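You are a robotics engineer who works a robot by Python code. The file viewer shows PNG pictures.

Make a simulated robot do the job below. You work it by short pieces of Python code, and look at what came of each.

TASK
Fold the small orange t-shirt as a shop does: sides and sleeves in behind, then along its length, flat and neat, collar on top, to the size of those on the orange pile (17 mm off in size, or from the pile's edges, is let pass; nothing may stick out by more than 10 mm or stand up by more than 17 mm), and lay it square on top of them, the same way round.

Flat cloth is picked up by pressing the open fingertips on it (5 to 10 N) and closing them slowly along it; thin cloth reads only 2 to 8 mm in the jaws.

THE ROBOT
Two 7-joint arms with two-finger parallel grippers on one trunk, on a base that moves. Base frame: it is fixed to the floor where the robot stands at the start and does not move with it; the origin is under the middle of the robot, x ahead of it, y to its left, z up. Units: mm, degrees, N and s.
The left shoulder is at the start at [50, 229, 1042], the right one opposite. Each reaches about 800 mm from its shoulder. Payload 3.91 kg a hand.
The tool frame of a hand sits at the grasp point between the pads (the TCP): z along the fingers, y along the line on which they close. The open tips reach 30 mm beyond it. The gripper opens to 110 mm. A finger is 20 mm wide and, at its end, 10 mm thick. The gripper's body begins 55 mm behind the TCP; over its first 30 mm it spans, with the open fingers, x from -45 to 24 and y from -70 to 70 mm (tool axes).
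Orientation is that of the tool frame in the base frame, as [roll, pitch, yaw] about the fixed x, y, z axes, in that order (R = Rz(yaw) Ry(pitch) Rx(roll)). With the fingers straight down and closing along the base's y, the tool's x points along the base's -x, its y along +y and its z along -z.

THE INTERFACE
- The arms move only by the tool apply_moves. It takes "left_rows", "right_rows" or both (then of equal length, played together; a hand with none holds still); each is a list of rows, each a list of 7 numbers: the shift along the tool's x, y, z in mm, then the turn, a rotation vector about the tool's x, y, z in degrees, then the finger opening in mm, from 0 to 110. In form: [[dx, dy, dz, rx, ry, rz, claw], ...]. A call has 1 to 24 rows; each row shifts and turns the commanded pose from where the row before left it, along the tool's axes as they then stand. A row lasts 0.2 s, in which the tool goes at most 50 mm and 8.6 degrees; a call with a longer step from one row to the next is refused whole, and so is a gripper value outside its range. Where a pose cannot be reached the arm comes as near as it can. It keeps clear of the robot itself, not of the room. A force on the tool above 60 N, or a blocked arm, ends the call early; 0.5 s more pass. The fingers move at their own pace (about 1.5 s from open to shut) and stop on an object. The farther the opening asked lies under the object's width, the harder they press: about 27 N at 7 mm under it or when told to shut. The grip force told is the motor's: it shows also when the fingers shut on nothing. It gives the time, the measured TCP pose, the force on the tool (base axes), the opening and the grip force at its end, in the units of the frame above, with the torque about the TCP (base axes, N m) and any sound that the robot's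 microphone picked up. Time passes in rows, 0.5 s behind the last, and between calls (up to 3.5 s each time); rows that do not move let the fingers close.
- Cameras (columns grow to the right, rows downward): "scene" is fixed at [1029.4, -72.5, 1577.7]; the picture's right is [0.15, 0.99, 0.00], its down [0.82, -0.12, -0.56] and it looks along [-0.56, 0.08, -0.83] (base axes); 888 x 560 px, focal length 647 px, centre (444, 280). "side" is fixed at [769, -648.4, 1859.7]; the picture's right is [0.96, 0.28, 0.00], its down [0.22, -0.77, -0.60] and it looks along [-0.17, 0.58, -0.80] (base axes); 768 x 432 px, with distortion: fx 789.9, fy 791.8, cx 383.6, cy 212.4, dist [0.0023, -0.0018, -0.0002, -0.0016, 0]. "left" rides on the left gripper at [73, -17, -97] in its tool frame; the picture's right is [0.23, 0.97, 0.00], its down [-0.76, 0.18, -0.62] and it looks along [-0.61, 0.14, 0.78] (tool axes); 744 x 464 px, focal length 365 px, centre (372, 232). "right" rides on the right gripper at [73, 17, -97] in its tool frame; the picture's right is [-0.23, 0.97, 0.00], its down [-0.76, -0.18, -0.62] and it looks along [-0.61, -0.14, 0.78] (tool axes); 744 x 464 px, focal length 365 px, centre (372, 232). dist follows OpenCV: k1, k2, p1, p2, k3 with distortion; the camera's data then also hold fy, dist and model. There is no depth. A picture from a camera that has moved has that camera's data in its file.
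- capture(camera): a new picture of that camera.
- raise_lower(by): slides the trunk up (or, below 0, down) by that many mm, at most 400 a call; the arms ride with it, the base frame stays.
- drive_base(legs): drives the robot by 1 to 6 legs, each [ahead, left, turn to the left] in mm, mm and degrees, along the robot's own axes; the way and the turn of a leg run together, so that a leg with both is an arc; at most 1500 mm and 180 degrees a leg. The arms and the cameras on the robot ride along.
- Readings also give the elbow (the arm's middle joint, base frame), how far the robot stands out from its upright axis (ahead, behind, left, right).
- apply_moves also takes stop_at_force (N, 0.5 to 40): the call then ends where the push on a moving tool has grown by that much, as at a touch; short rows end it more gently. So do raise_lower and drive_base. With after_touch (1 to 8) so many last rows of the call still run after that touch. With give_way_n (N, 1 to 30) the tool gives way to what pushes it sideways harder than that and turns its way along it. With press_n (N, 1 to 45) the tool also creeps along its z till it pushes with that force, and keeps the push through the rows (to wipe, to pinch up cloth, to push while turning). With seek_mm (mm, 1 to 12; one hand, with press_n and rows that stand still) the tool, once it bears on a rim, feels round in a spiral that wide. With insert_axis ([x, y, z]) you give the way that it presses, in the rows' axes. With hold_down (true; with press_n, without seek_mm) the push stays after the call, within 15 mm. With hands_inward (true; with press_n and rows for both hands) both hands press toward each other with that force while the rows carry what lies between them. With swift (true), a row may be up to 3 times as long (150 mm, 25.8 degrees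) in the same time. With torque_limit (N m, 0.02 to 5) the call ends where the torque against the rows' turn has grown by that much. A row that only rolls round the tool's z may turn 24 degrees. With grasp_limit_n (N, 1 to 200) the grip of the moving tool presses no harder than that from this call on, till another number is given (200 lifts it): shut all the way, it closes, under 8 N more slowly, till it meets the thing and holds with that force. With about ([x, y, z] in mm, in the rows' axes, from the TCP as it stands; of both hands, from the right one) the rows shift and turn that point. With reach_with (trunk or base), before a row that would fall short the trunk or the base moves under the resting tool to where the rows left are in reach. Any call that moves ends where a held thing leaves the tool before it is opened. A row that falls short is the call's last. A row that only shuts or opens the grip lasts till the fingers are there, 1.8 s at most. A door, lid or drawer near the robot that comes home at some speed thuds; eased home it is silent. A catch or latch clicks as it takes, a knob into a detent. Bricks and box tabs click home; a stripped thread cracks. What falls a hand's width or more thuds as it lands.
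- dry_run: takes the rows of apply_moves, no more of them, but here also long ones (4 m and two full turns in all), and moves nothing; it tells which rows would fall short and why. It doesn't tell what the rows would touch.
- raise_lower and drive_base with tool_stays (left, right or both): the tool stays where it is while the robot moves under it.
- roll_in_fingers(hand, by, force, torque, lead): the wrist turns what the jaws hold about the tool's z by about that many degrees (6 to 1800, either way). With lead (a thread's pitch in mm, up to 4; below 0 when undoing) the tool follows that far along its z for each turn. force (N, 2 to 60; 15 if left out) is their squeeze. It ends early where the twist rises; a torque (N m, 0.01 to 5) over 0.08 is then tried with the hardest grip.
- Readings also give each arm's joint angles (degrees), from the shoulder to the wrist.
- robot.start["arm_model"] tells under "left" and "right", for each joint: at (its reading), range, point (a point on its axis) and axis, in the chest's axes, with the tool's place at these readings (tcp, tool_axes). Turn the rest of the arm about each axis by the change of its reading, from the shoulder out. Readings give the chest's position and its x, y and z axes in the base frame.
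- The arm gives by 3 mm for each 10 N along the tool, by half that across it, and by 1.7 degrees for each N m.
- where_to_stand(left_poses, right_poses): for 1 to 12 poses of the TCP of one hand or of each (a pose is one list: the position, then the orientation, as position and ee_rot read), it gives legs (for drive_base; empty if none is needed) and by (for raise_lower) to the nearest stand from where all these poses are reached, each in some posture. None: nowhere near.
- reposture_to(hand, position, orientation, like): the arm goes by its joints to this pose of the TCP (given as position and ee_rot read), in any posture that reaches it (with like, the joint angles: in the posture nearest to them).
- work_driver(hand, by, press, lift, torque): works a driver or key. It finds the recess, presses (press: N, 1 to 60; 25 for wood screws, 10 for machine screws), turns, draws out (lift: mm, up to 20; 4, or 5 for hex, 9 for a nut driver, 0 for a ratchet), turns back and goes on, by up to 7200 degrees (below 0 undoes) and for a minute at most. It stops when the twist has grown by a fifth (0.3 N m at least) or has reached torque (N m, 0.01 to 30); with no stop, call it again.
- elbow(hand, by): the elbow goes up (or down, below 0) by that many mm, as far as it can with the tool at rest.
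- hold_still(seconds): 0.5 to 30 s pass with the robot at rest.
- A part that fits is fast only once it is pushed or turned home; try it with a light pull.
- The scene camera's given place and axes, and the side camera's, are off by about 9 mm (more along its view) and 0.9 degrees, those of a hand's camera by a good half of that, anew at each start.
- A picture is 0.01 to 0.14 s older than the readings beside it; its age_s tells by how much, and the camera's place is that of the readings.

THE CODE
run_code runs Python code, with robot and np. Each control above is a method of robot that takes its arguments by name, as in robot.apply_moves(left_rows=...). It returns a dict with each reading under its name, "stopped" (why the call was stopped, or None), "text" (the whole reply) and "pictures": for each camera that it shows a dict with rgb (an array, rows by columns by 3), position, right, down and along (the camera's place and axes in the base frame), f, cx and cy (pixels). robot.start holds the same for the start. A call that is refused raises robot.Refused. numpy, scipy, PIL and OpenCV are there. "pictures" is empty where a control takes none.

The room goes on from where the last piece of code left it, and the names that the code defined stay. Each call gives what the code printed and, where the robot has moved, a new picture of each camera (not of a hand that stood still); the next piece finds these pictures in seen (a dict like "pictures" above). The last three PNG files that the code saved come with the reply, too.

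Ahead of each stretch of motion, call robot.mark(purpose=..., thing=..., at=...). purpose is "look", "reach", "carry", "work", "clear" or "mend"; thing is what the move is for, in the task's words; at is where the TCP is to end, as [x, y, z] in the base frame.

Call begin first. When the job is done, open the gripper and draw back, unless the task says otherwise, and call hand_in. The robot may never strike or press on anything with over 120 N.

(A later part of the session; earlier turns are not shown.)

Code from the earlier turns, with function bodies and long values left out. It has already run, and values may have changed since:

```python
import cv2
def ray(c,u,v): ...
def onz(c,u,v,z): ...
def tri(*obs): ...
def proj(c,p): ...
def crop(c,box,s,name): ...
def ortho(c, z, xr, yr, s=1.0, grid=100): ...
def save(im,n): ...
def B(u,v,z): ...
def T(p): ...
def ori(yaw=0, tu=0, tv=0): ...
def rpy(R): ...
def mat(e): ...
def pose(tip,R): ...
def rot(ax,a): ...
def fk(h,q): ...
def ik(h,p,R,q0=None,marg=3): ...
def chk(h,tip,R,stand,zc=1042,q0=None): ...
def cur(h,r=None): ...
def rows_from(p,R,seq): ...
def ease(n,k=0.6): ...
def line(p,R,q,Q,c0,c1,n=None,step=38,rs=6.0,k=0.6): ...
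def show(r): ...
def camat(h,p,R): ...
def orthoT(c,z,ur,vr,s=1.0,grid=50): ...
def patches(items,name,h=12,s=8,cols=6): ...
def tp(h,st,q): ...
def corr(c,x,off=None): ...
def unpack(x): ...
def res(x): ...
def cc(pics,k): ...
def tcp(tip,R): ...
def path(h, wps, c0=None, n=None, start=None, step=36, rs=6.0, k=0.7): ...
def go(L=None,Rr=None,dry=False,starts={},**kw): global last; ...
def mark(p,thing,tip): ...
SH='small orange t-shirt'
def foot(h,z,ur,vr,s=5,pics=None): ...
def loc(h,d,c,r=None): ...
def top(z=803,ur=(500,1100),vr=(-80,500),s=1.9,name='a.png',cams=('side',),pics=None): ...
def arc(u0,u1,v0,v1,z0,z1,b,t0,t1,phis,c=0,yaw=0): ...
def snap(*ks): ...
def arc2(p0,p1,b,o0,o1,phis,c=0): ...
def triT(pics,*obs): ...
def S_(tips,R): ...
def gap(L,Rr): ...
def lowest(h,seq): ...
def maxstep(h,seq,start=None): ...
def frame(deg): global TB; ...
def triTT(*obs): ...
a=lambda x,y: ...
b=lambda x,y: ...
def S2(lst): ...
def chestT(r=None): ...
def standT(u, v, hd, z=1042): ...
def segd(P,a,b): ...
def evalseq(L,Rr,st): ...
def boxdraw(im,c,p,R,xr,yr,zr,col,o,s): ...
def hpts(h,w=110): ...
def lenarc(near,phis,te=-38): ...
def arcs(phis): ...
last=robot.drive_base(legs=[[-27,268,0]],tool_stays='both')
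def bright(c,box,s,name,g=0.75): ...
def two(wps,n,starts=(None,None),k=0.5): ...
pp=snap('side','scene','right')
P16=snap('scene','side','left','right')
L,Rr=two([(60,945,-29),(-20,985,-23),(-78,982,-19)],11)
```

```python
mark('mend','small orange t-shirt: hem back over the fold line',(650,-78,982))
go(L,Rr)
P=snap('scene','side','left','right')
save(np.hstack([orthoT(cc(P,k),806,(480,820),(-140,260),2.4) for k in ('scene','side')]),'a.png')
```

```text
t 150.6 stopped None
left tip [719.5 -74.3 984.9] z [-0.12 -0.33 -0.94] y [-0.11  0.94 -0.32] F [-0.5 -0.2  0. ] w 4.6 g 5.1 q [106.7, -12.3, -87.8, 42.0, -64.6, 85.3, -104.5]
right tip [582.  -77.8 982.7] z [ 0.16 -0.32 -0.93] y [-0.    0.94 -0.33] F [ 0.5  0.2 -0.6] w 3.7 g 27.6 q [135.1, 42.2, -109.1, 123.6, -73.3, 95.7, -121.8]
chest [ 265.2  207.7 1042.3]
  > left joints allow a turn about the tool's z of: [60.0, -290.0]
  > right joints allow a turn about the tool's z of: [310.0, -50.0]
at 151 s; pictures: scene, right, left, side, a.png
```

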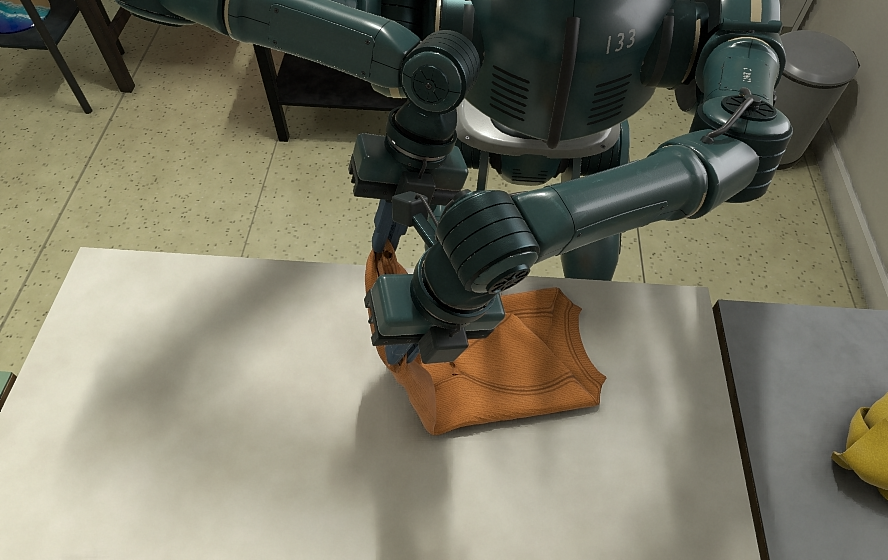

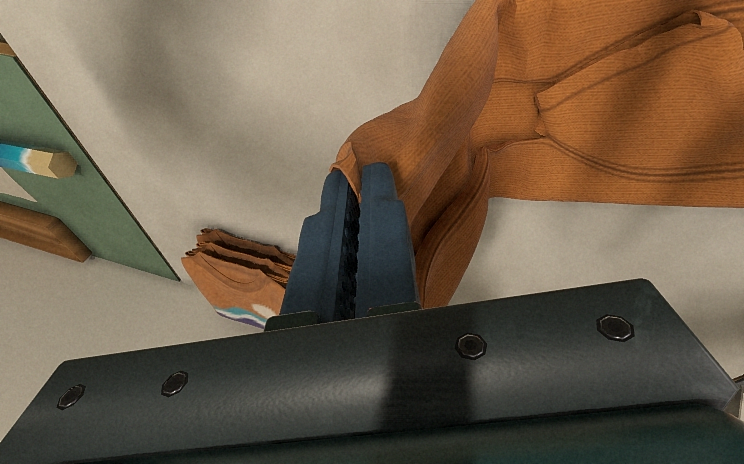

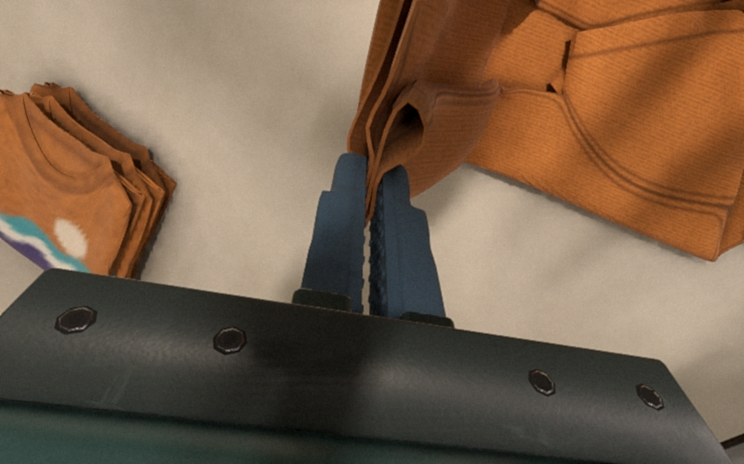

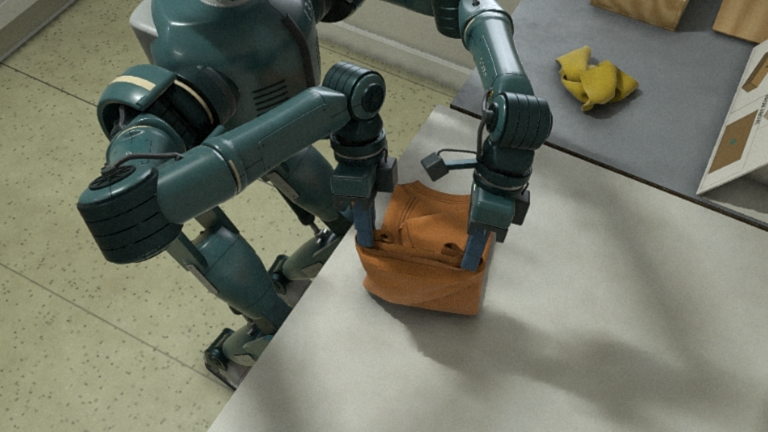

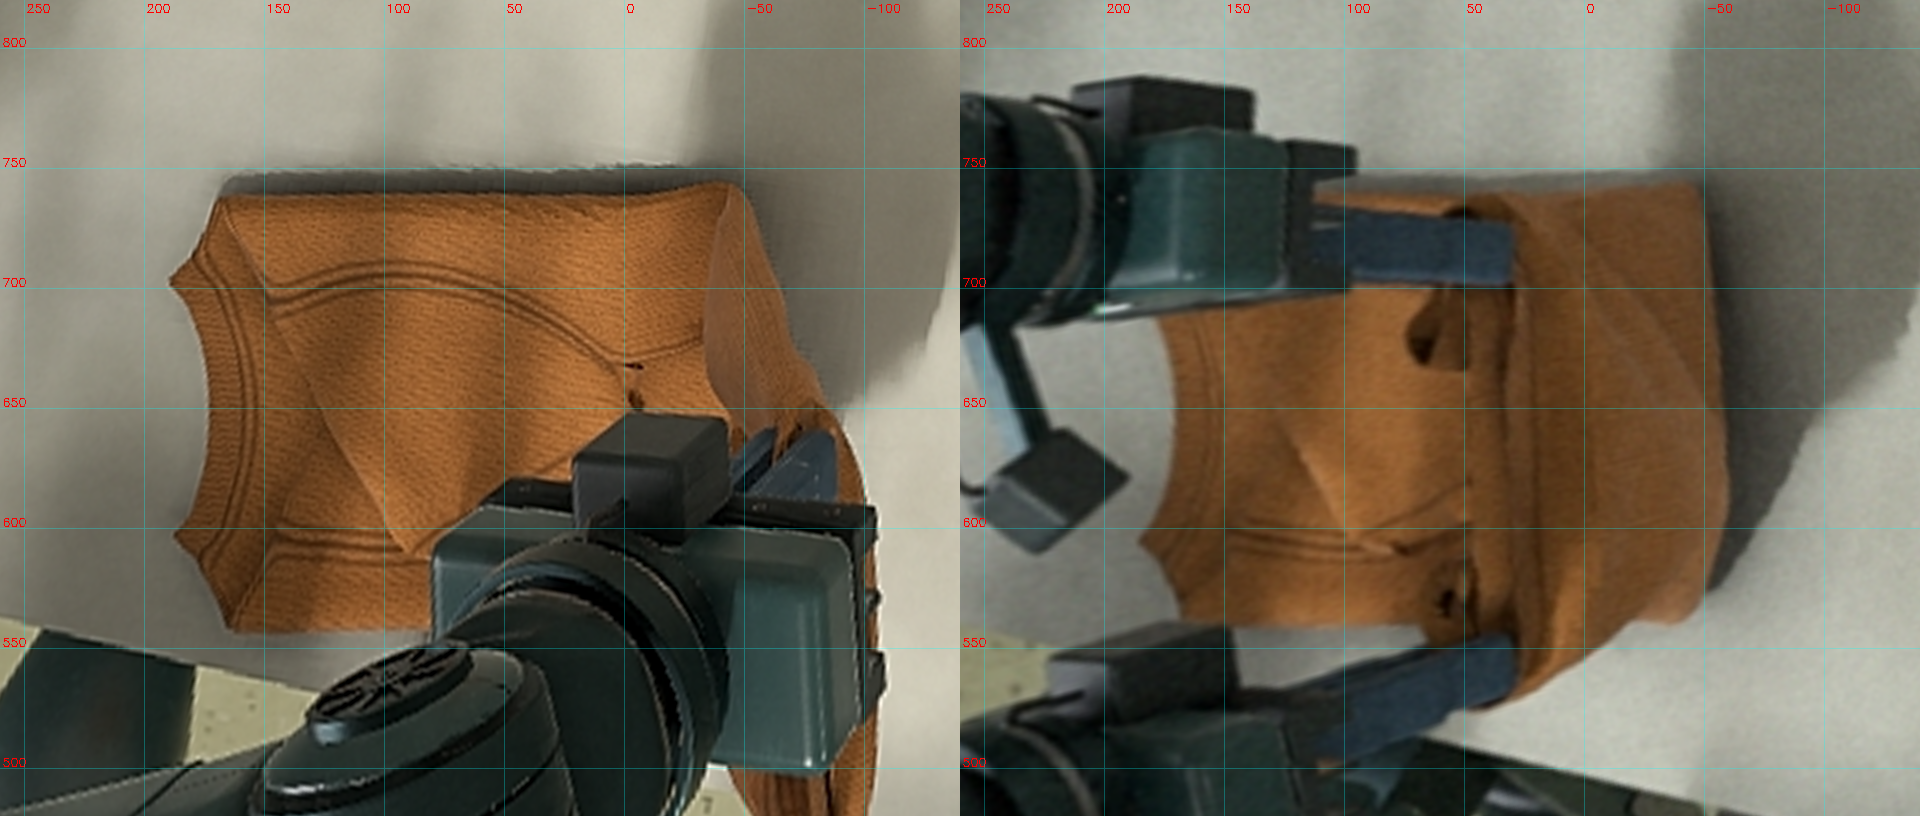

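```python
def zoom(im,x0,y0,x1,y1,s): return cv2.resize(im[y0:y1,x0:x1],None,fx=s,fy=s,interpolation=cv2.INTER_CUBIC)
save(zoom(P['side']['rgb'],330,160,530,330,5),'a.png')
save(zoom(P['right']['rgb'],280,0,744,320,3),'b.png')
save(zoom(P['left']['rgb'],280,0,744,320,3),'c.png')
```

```text
at 151 s; pictures: a.png, b.png, c.png
```

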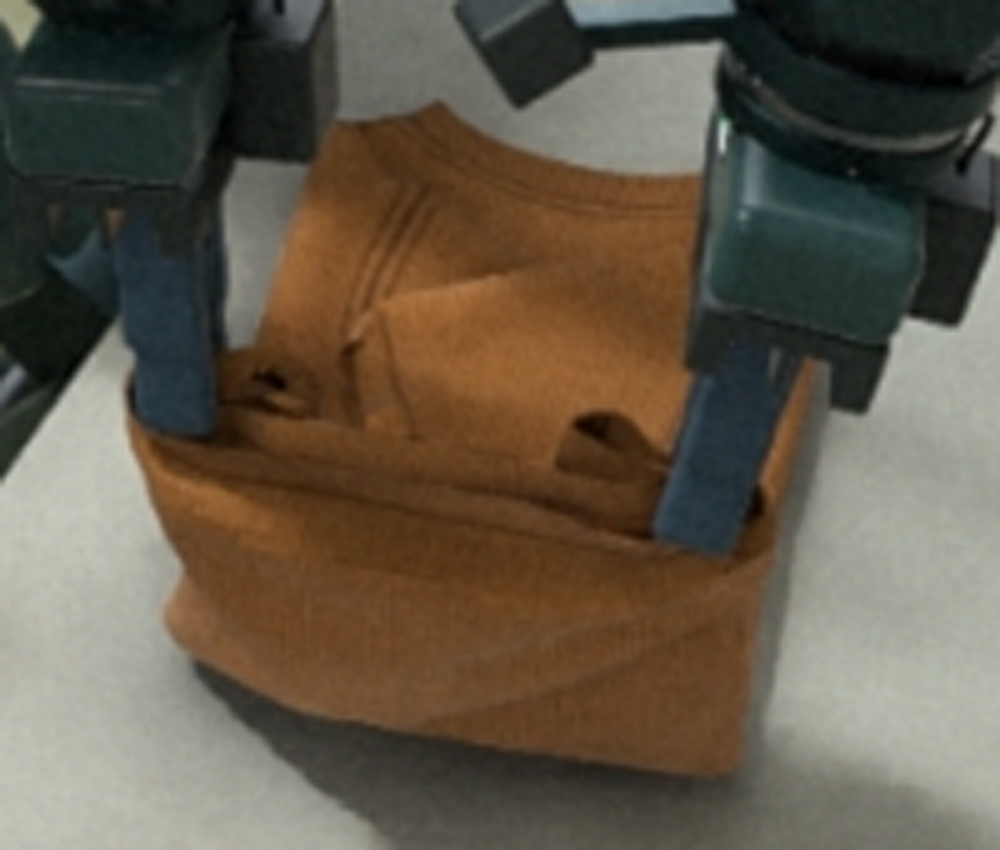

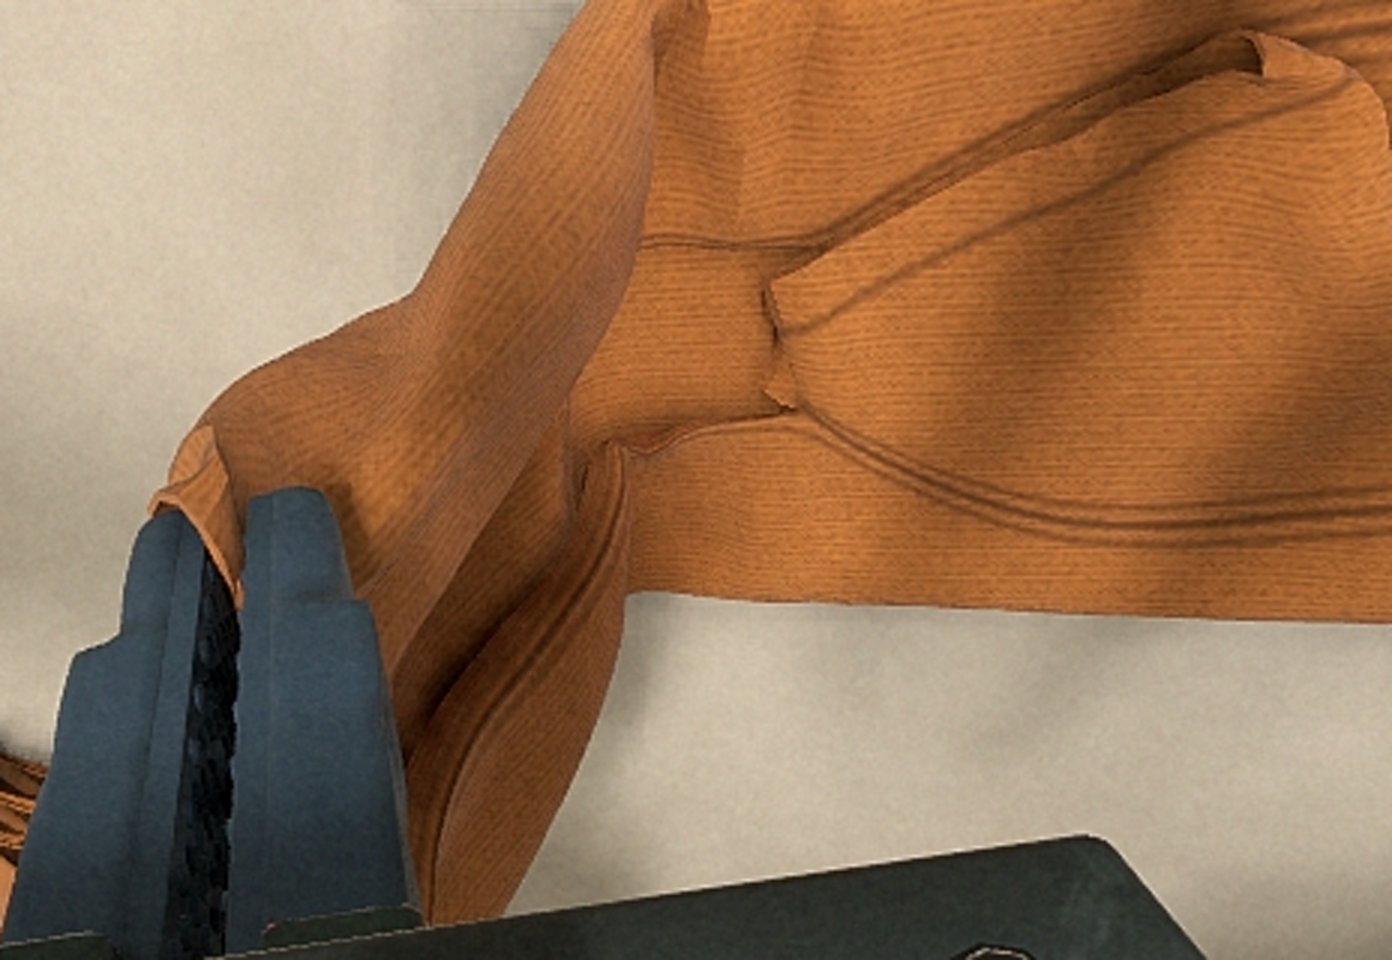

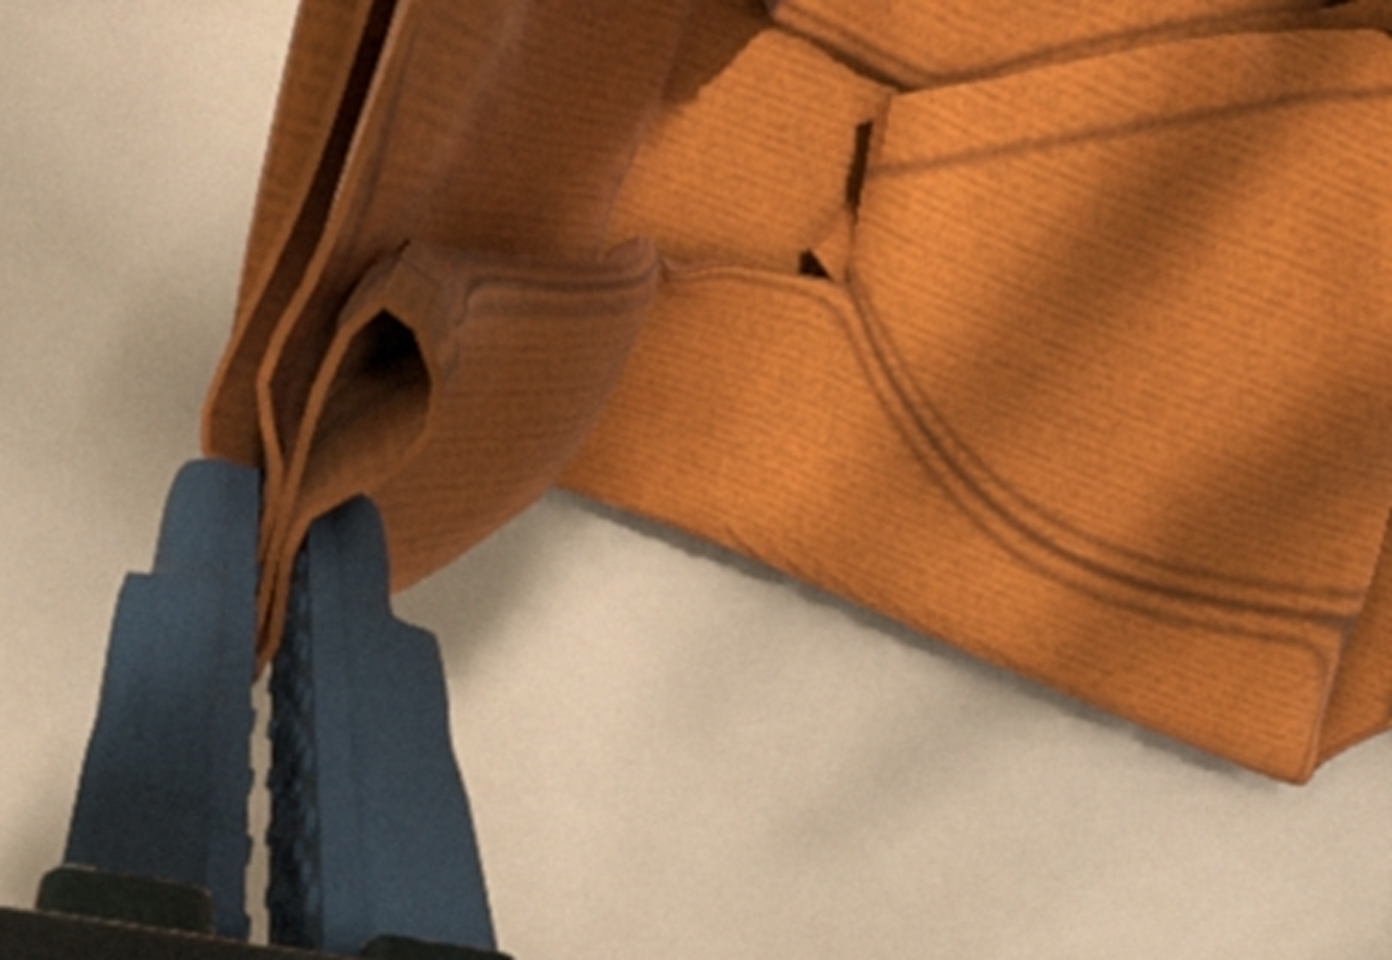

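```python
L,Rr=two([(-55,996,-19),(-20,968,-21),(40,912,-27),(108,850,-38)],16,k=0.6)
mark('work','small orange t-shirt: fold along its length',(650,108,850))
go(L,Rr)
P=snap('scene','side','left','right')
save(np.hstack([orthoT(cc(P,k),812,(480,820),(-140,260),2.4) for k in ('scene','side')]),'a.png')
```

```text
t 154.8 stopped None
left tip [720.2 110.8 851.2] z [-0.12 -0.61 -0.78] y [-0.1   0.79 -0.6 ] F [-0.8 -0.2  0.1] w 4.6 g 4.5 q [87.1, 38.9, -89.5, 101.5, -73.7, 54.9, -106.4]
right tip [581.4 108.5 849.5] z [ 0.16 -0.6  -0.78] y [ 0.    0.79 -0.61] F [ 0.5 -0.1 -0.2] w 3.7 g 27.1 q [121.1, -12.4, -114.3, 107.4, -73.6, 92.3, -89.4]
chest [ 265.2  207.4 1042.1]
  > left joints allow a turn about the tool's z of: [60.0, -330.0]
  > right joints allow a turn about the tool's z of: [110.0, -80.0]
at 155 s; pictures: scene, right, left, side, a.png
```

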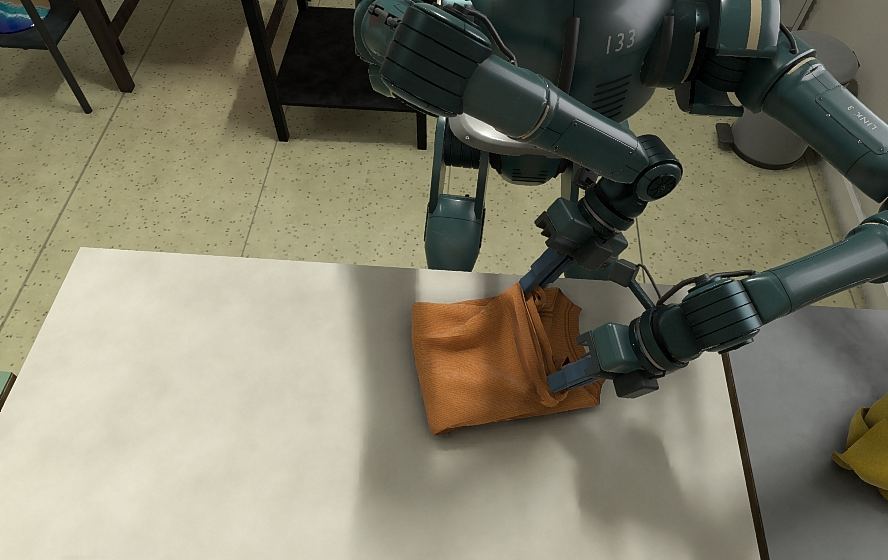

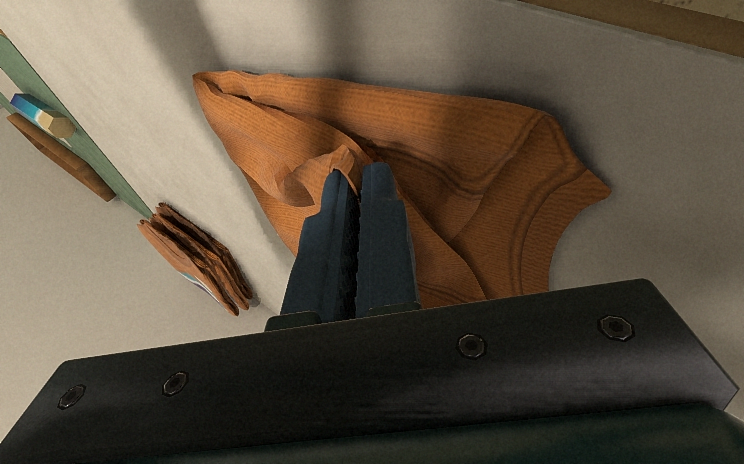

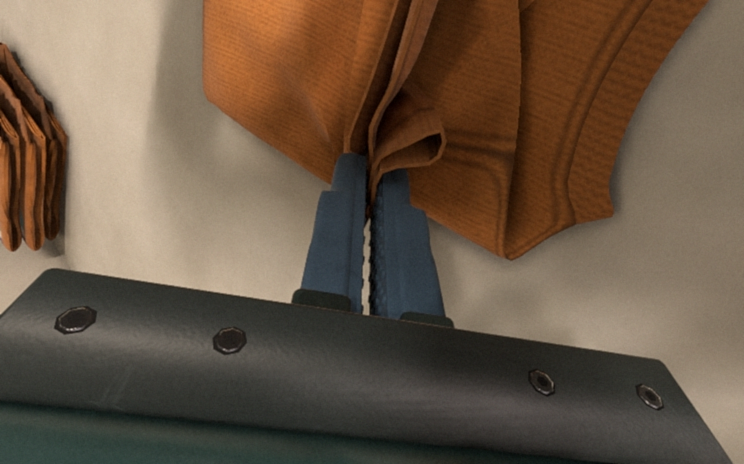

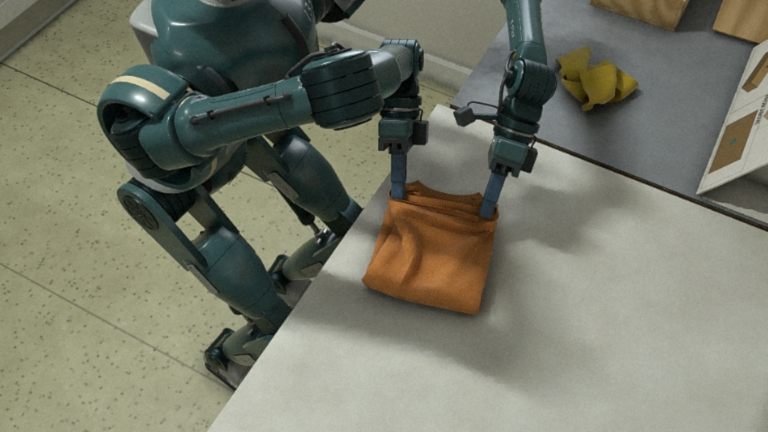

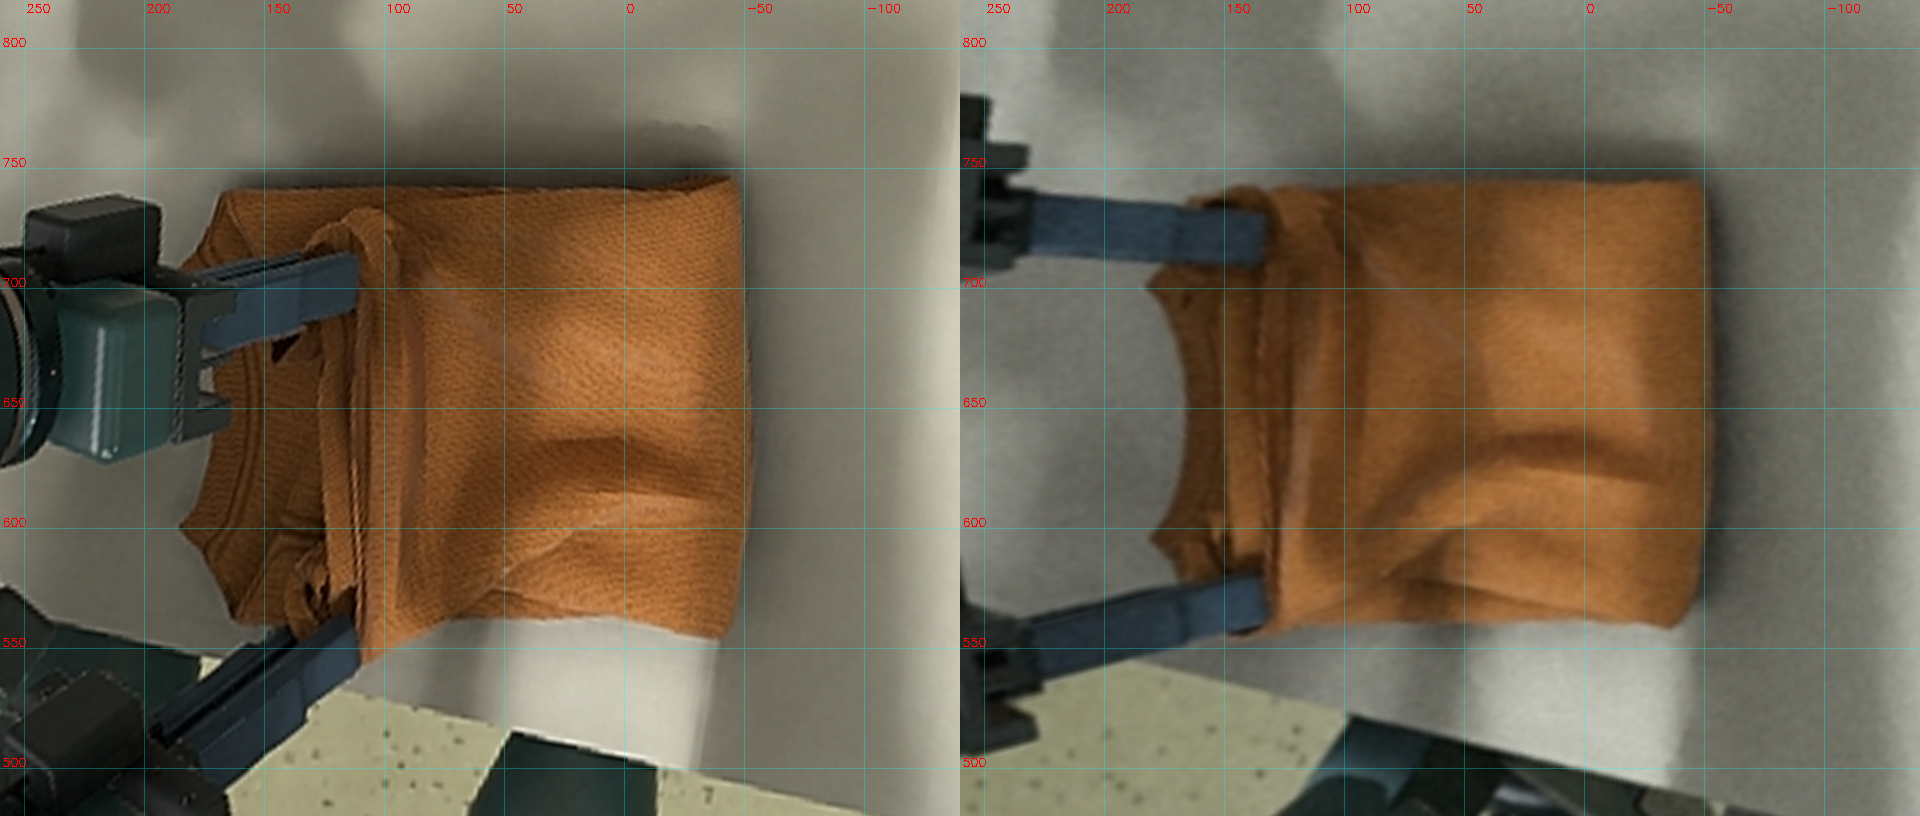

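```python
def two2(wps,n,k=0.6):
    L=path('left',[((720,v+1,z+1),ori(6,-7,t),0) for v,z,t in wps],n=n,c0=0,k=k)
    Rr=path('right',[((579,v,z),ori(0,9,t),0) for v,z,t in wps],n=n,c0=0,k=k)
    return L,Rr
L,Rr=two2([(128,842,-44),(141,828,-50)],6)
print(gap(L,Rr),lowest('left',L),lowest('right',Rr))
mark('work','small orange t-shirt: fold along its length',(650,141,828))
go(L,Rr)
P=snap('scene','side','left','right')
save(np.hstack([orthoT(cc(P,k),812,(480,820),(-140,260),2.4) for k in ('scene','side')]),'a.png')
```

```text
[32. 32. 32. 32. 32. 32.] [842.2 839.2 834.7 829.1 823.6 819.9] [840.9 838.2 834.1 828.7 823.1 819.3]
t 157.2 stopped None
left tip [719.5 142.4 828.6] z [-0.12 -0.76 -0.64] y [-0.1   0.65 -0.75] F [-1.2 -0.2  0.2] w 4.6 g 5.1 q [75.9, 49.5, -85.4, 105.8, -68.7, 44.9, -121.5]
right tip [578.8 141.  828.1] z [ 0.15 -0.76 -0.63] y [ 0.    0.64 -0.77] F [ 0.2  0.1 -0.1] w 3.7 g 26.9 q [106.7, -23.6, -113.7, 93.6, -79.0, 110.2, -87.8]
chest [ 265.1  207.5 1042.4]
  > left joints allow a turn about the tool's z of: [50.0, -350.0]
  > right joints allow a turn about the tool's z of: [260.0, -80.0]
at 157 s; pictures: scene, right, left, side, a.png
```

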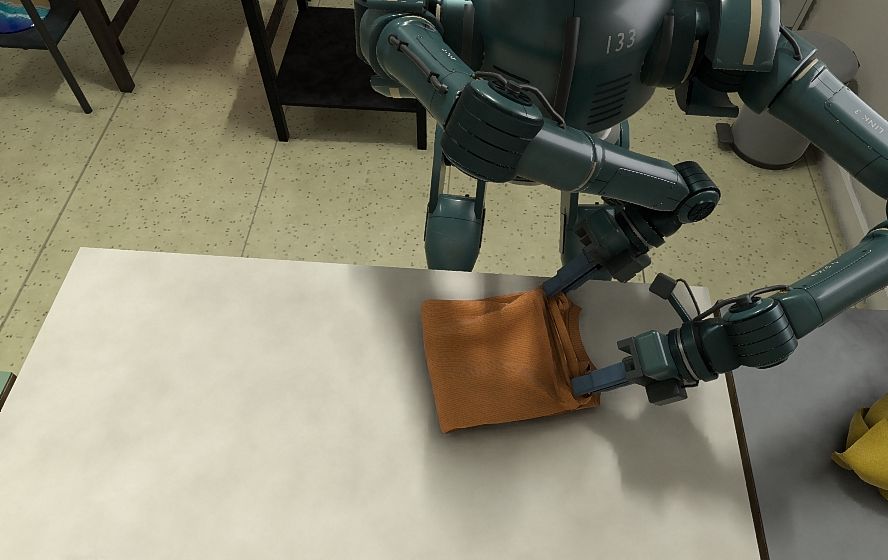

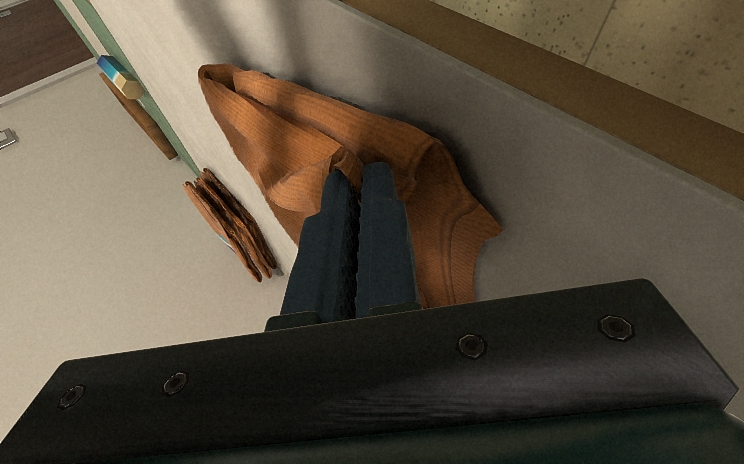

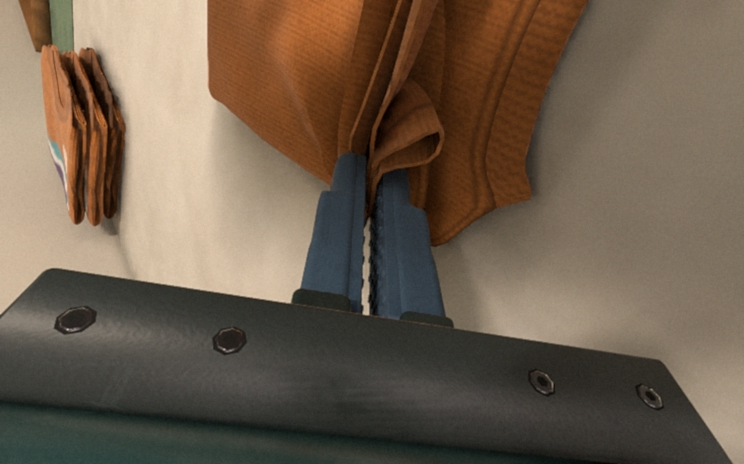

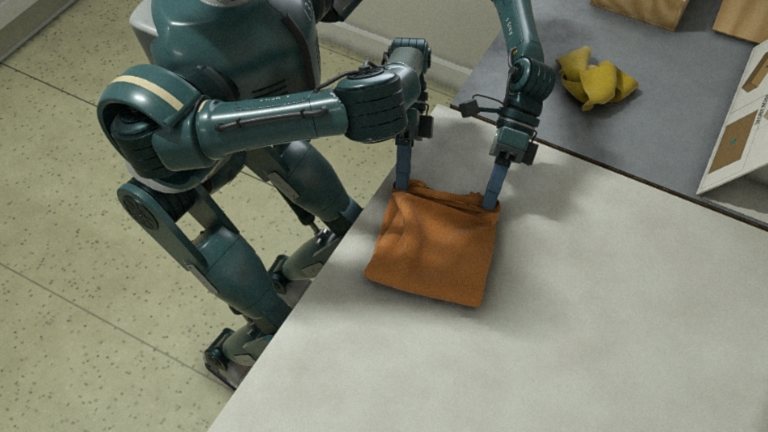

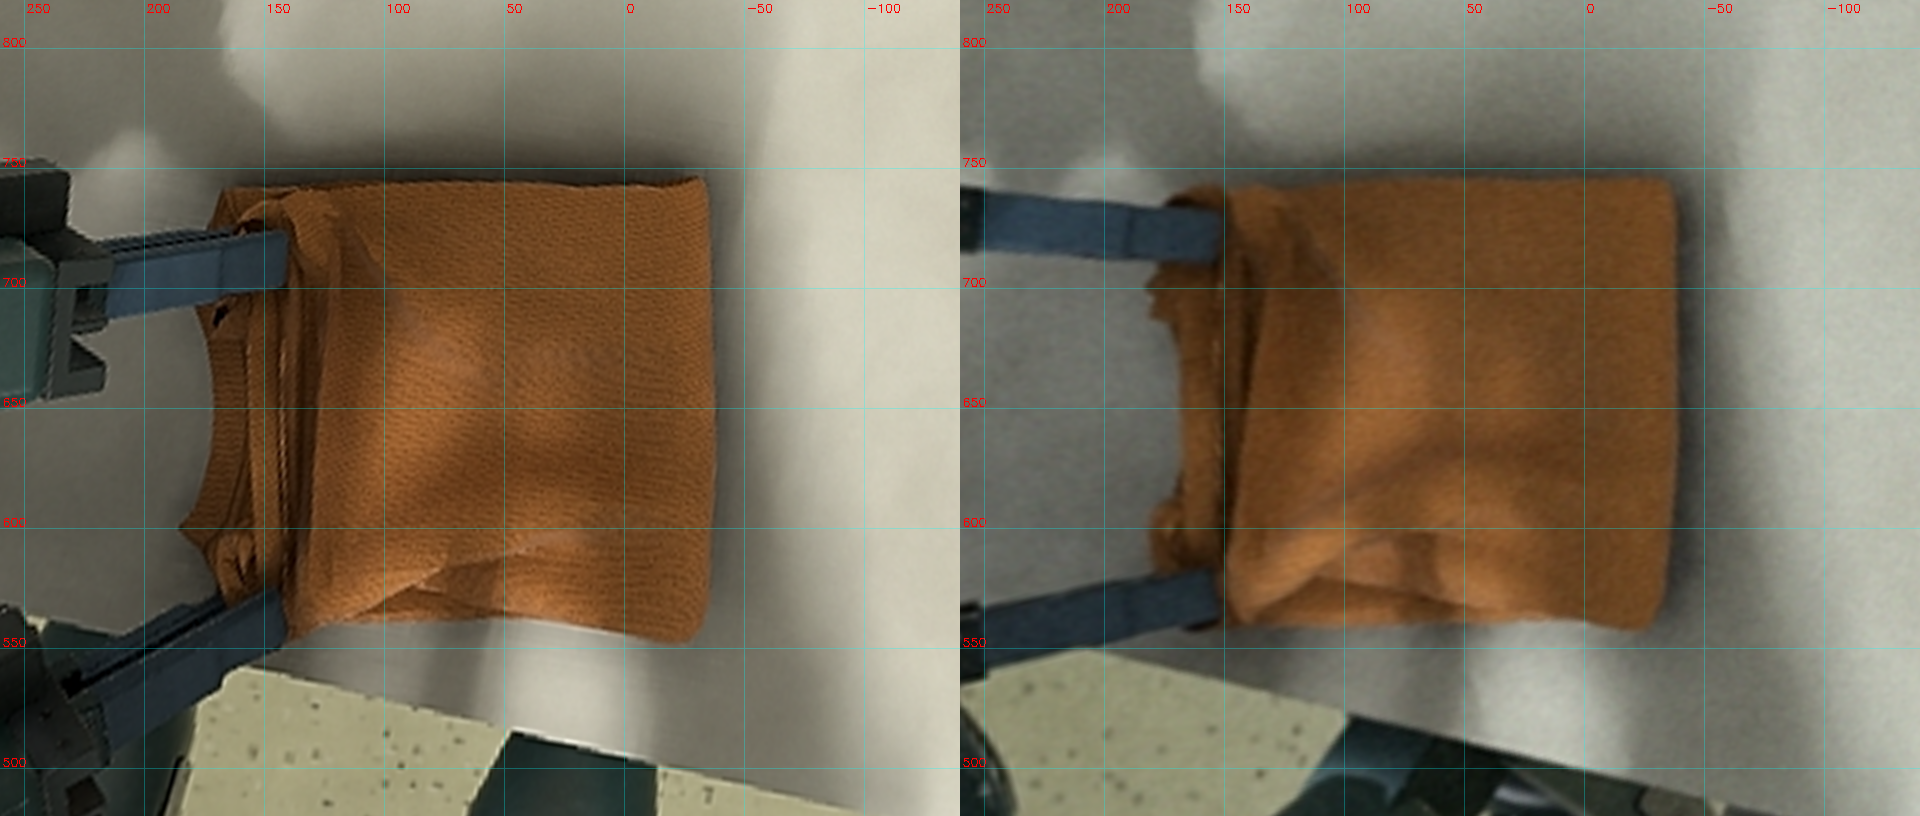

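```python
wp=[(168,846,-41,24),(194,880,-28,30),(204,912,-17,36)]
pl,Rl=cur('left');pr,Rr_=cur('right')
L=[(pl,Rl,12),(pl,Rl,20),(pl,Rl,22)]+path('left',[((722,v+2,z+1),ori(6,-7,t),c) for v,z,t,c in wp],n=8,c0=22,k=0.5)
Rr=[(pr,Rr_,12),(pr,Rr_,20),(pr,Rr_,22)]+path('right',[((576,v,z),ori(0,9,t),c) for v,z,t,c in wp],n=8,c0=22,k=0.5)
print(gap(L,Rr),lowest('right',Rr))
mark('clear','small orange t-shirt: let go of the hem',(650,204,912))
if go(L,Rr):
    P=snap('scene','side','left','right')
    save(np.hstack([orthoT(cc(P,k),812,(480,820),(-140,260),2.4) for k in ('scene','side')]),'a.png')
```

```text
[32. 32. 32. 34. 37. 37. 37. 37. 37. 37. 37.] [814.8 811.7 810.9 816.  824.2 835.5 850.  865.8 880.5 893.2 902.3]
t 164.9 stopped None
left tip [722.9 206.9 913.5] z [-0.13 -0.29 -0.95] y [-0.11  0.95 -0.28] F [-0.3 -0.2  0.4] w 35.4 g 0.0 q [101.2, 42.5, -89.9, 101.4, -68.5, 81.7, -101.9]
right tip [576.  203.7 913.2] z [ 0.15 -0.28 -0.95] y [-0.01  0.96 -0.29] F [ 0.1 -0.  -0.3] w 35.6 g 0.1 q [115.0, -8.2, -92.6, 101.9, -74.5, 96.5, -87.8]
chest [ 265.1  207.7 1041.2]
  > left joints allow a turn about the tool's z of: [70.0, -300.0]
  > right joints allow a turn about the tool's z of: [250.0, -80.0]
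at 165 s; pictures: scene, right, left, side, a.png
```

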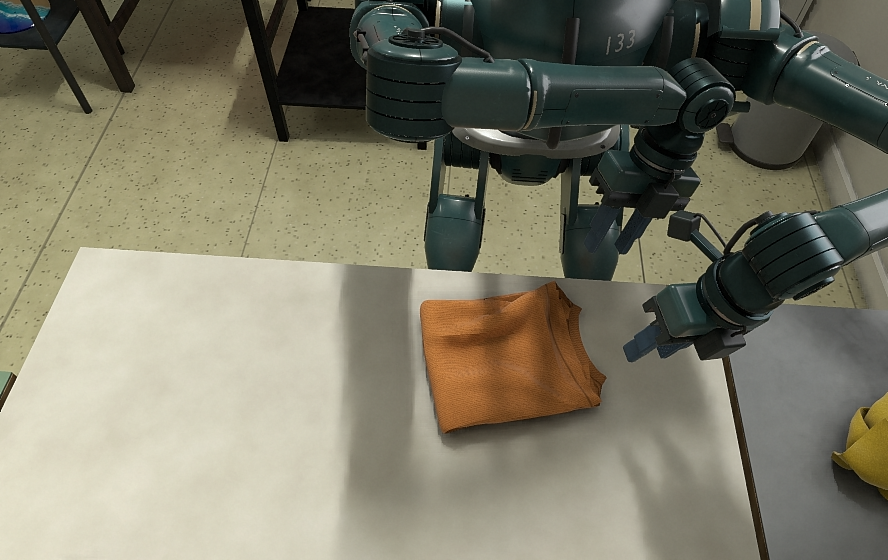

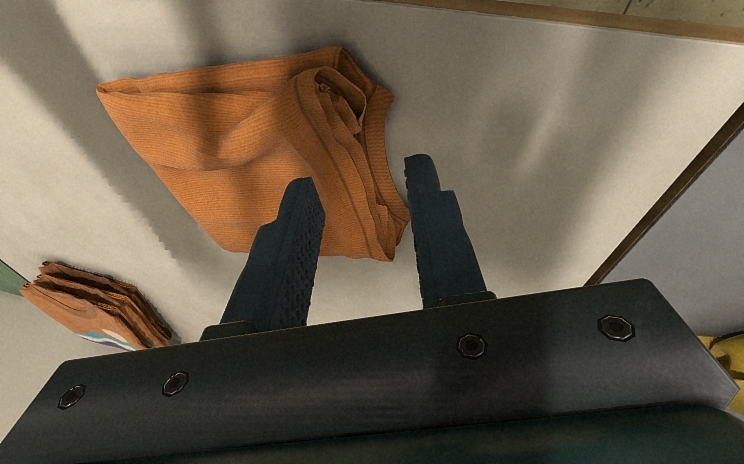

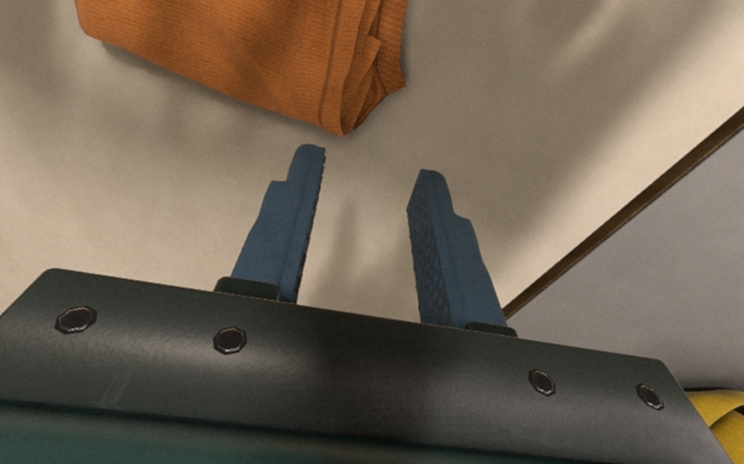

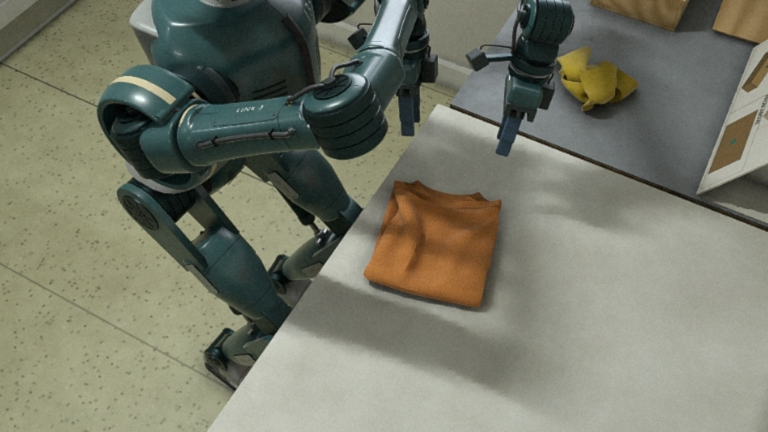

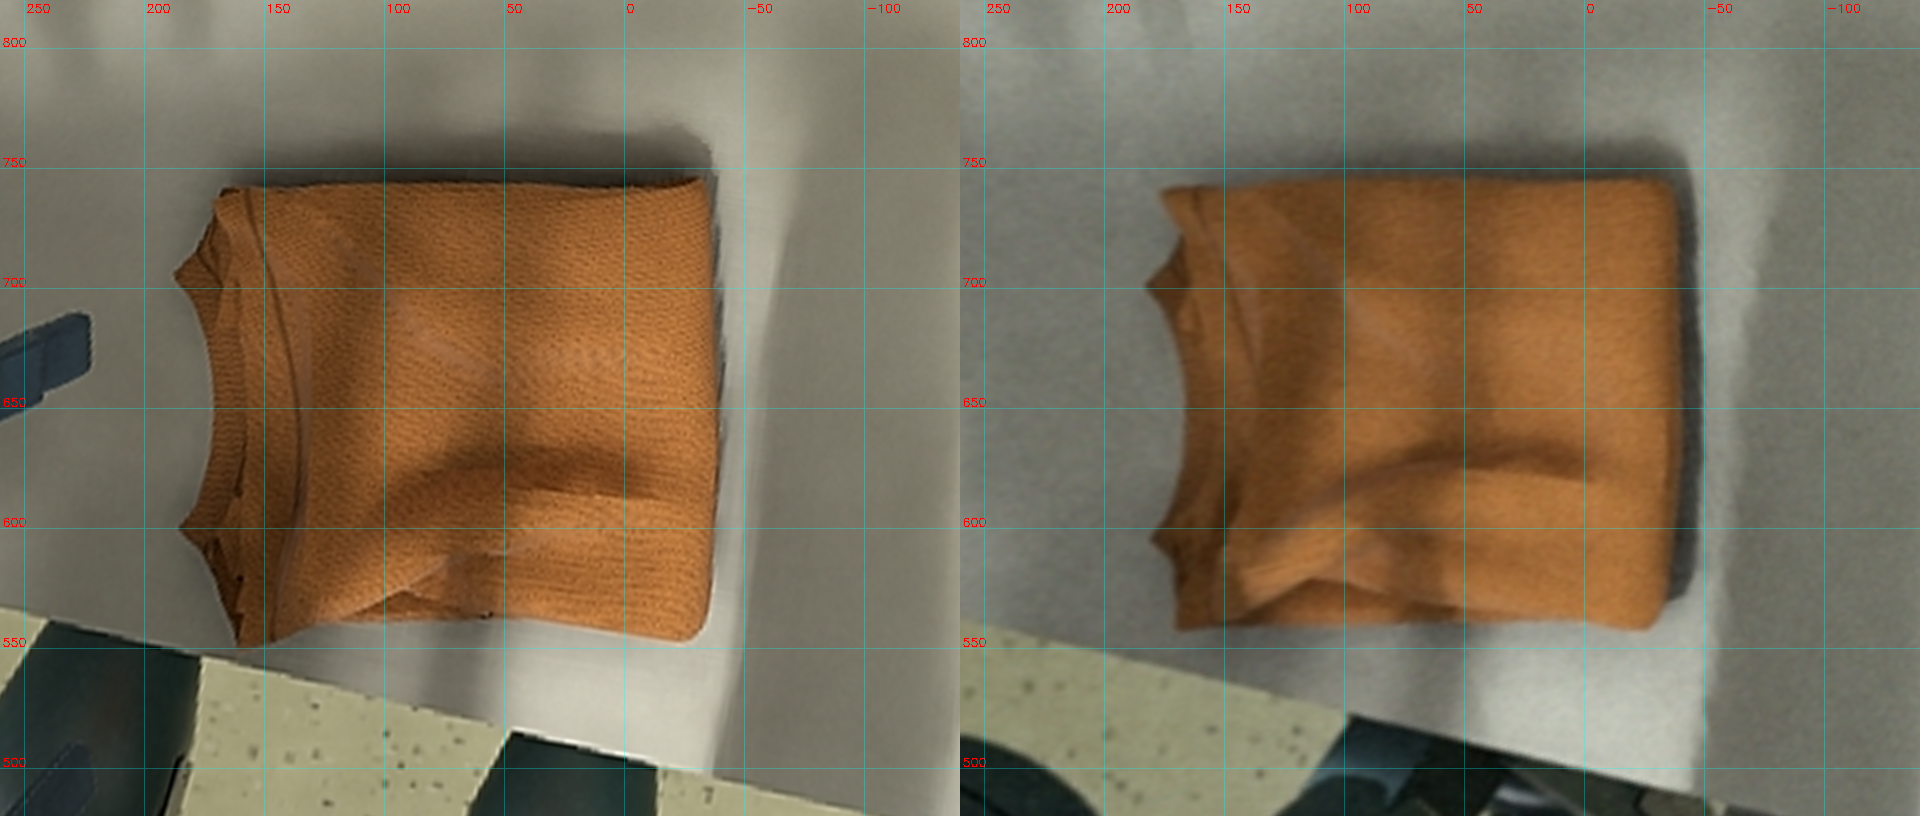

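```python
P17=P
save(zoom(P['right']['rgb'],80,20,440,280,4),'a.png')
save(zoom(P['scene']['rgb'],405,265,625,445,6),'b.png')
save(zoom(P['side']['rgb'],350,165,520,320,7),'c.png')
```

```text
at 165 s; pictures: a.png, b.png, c.png
```

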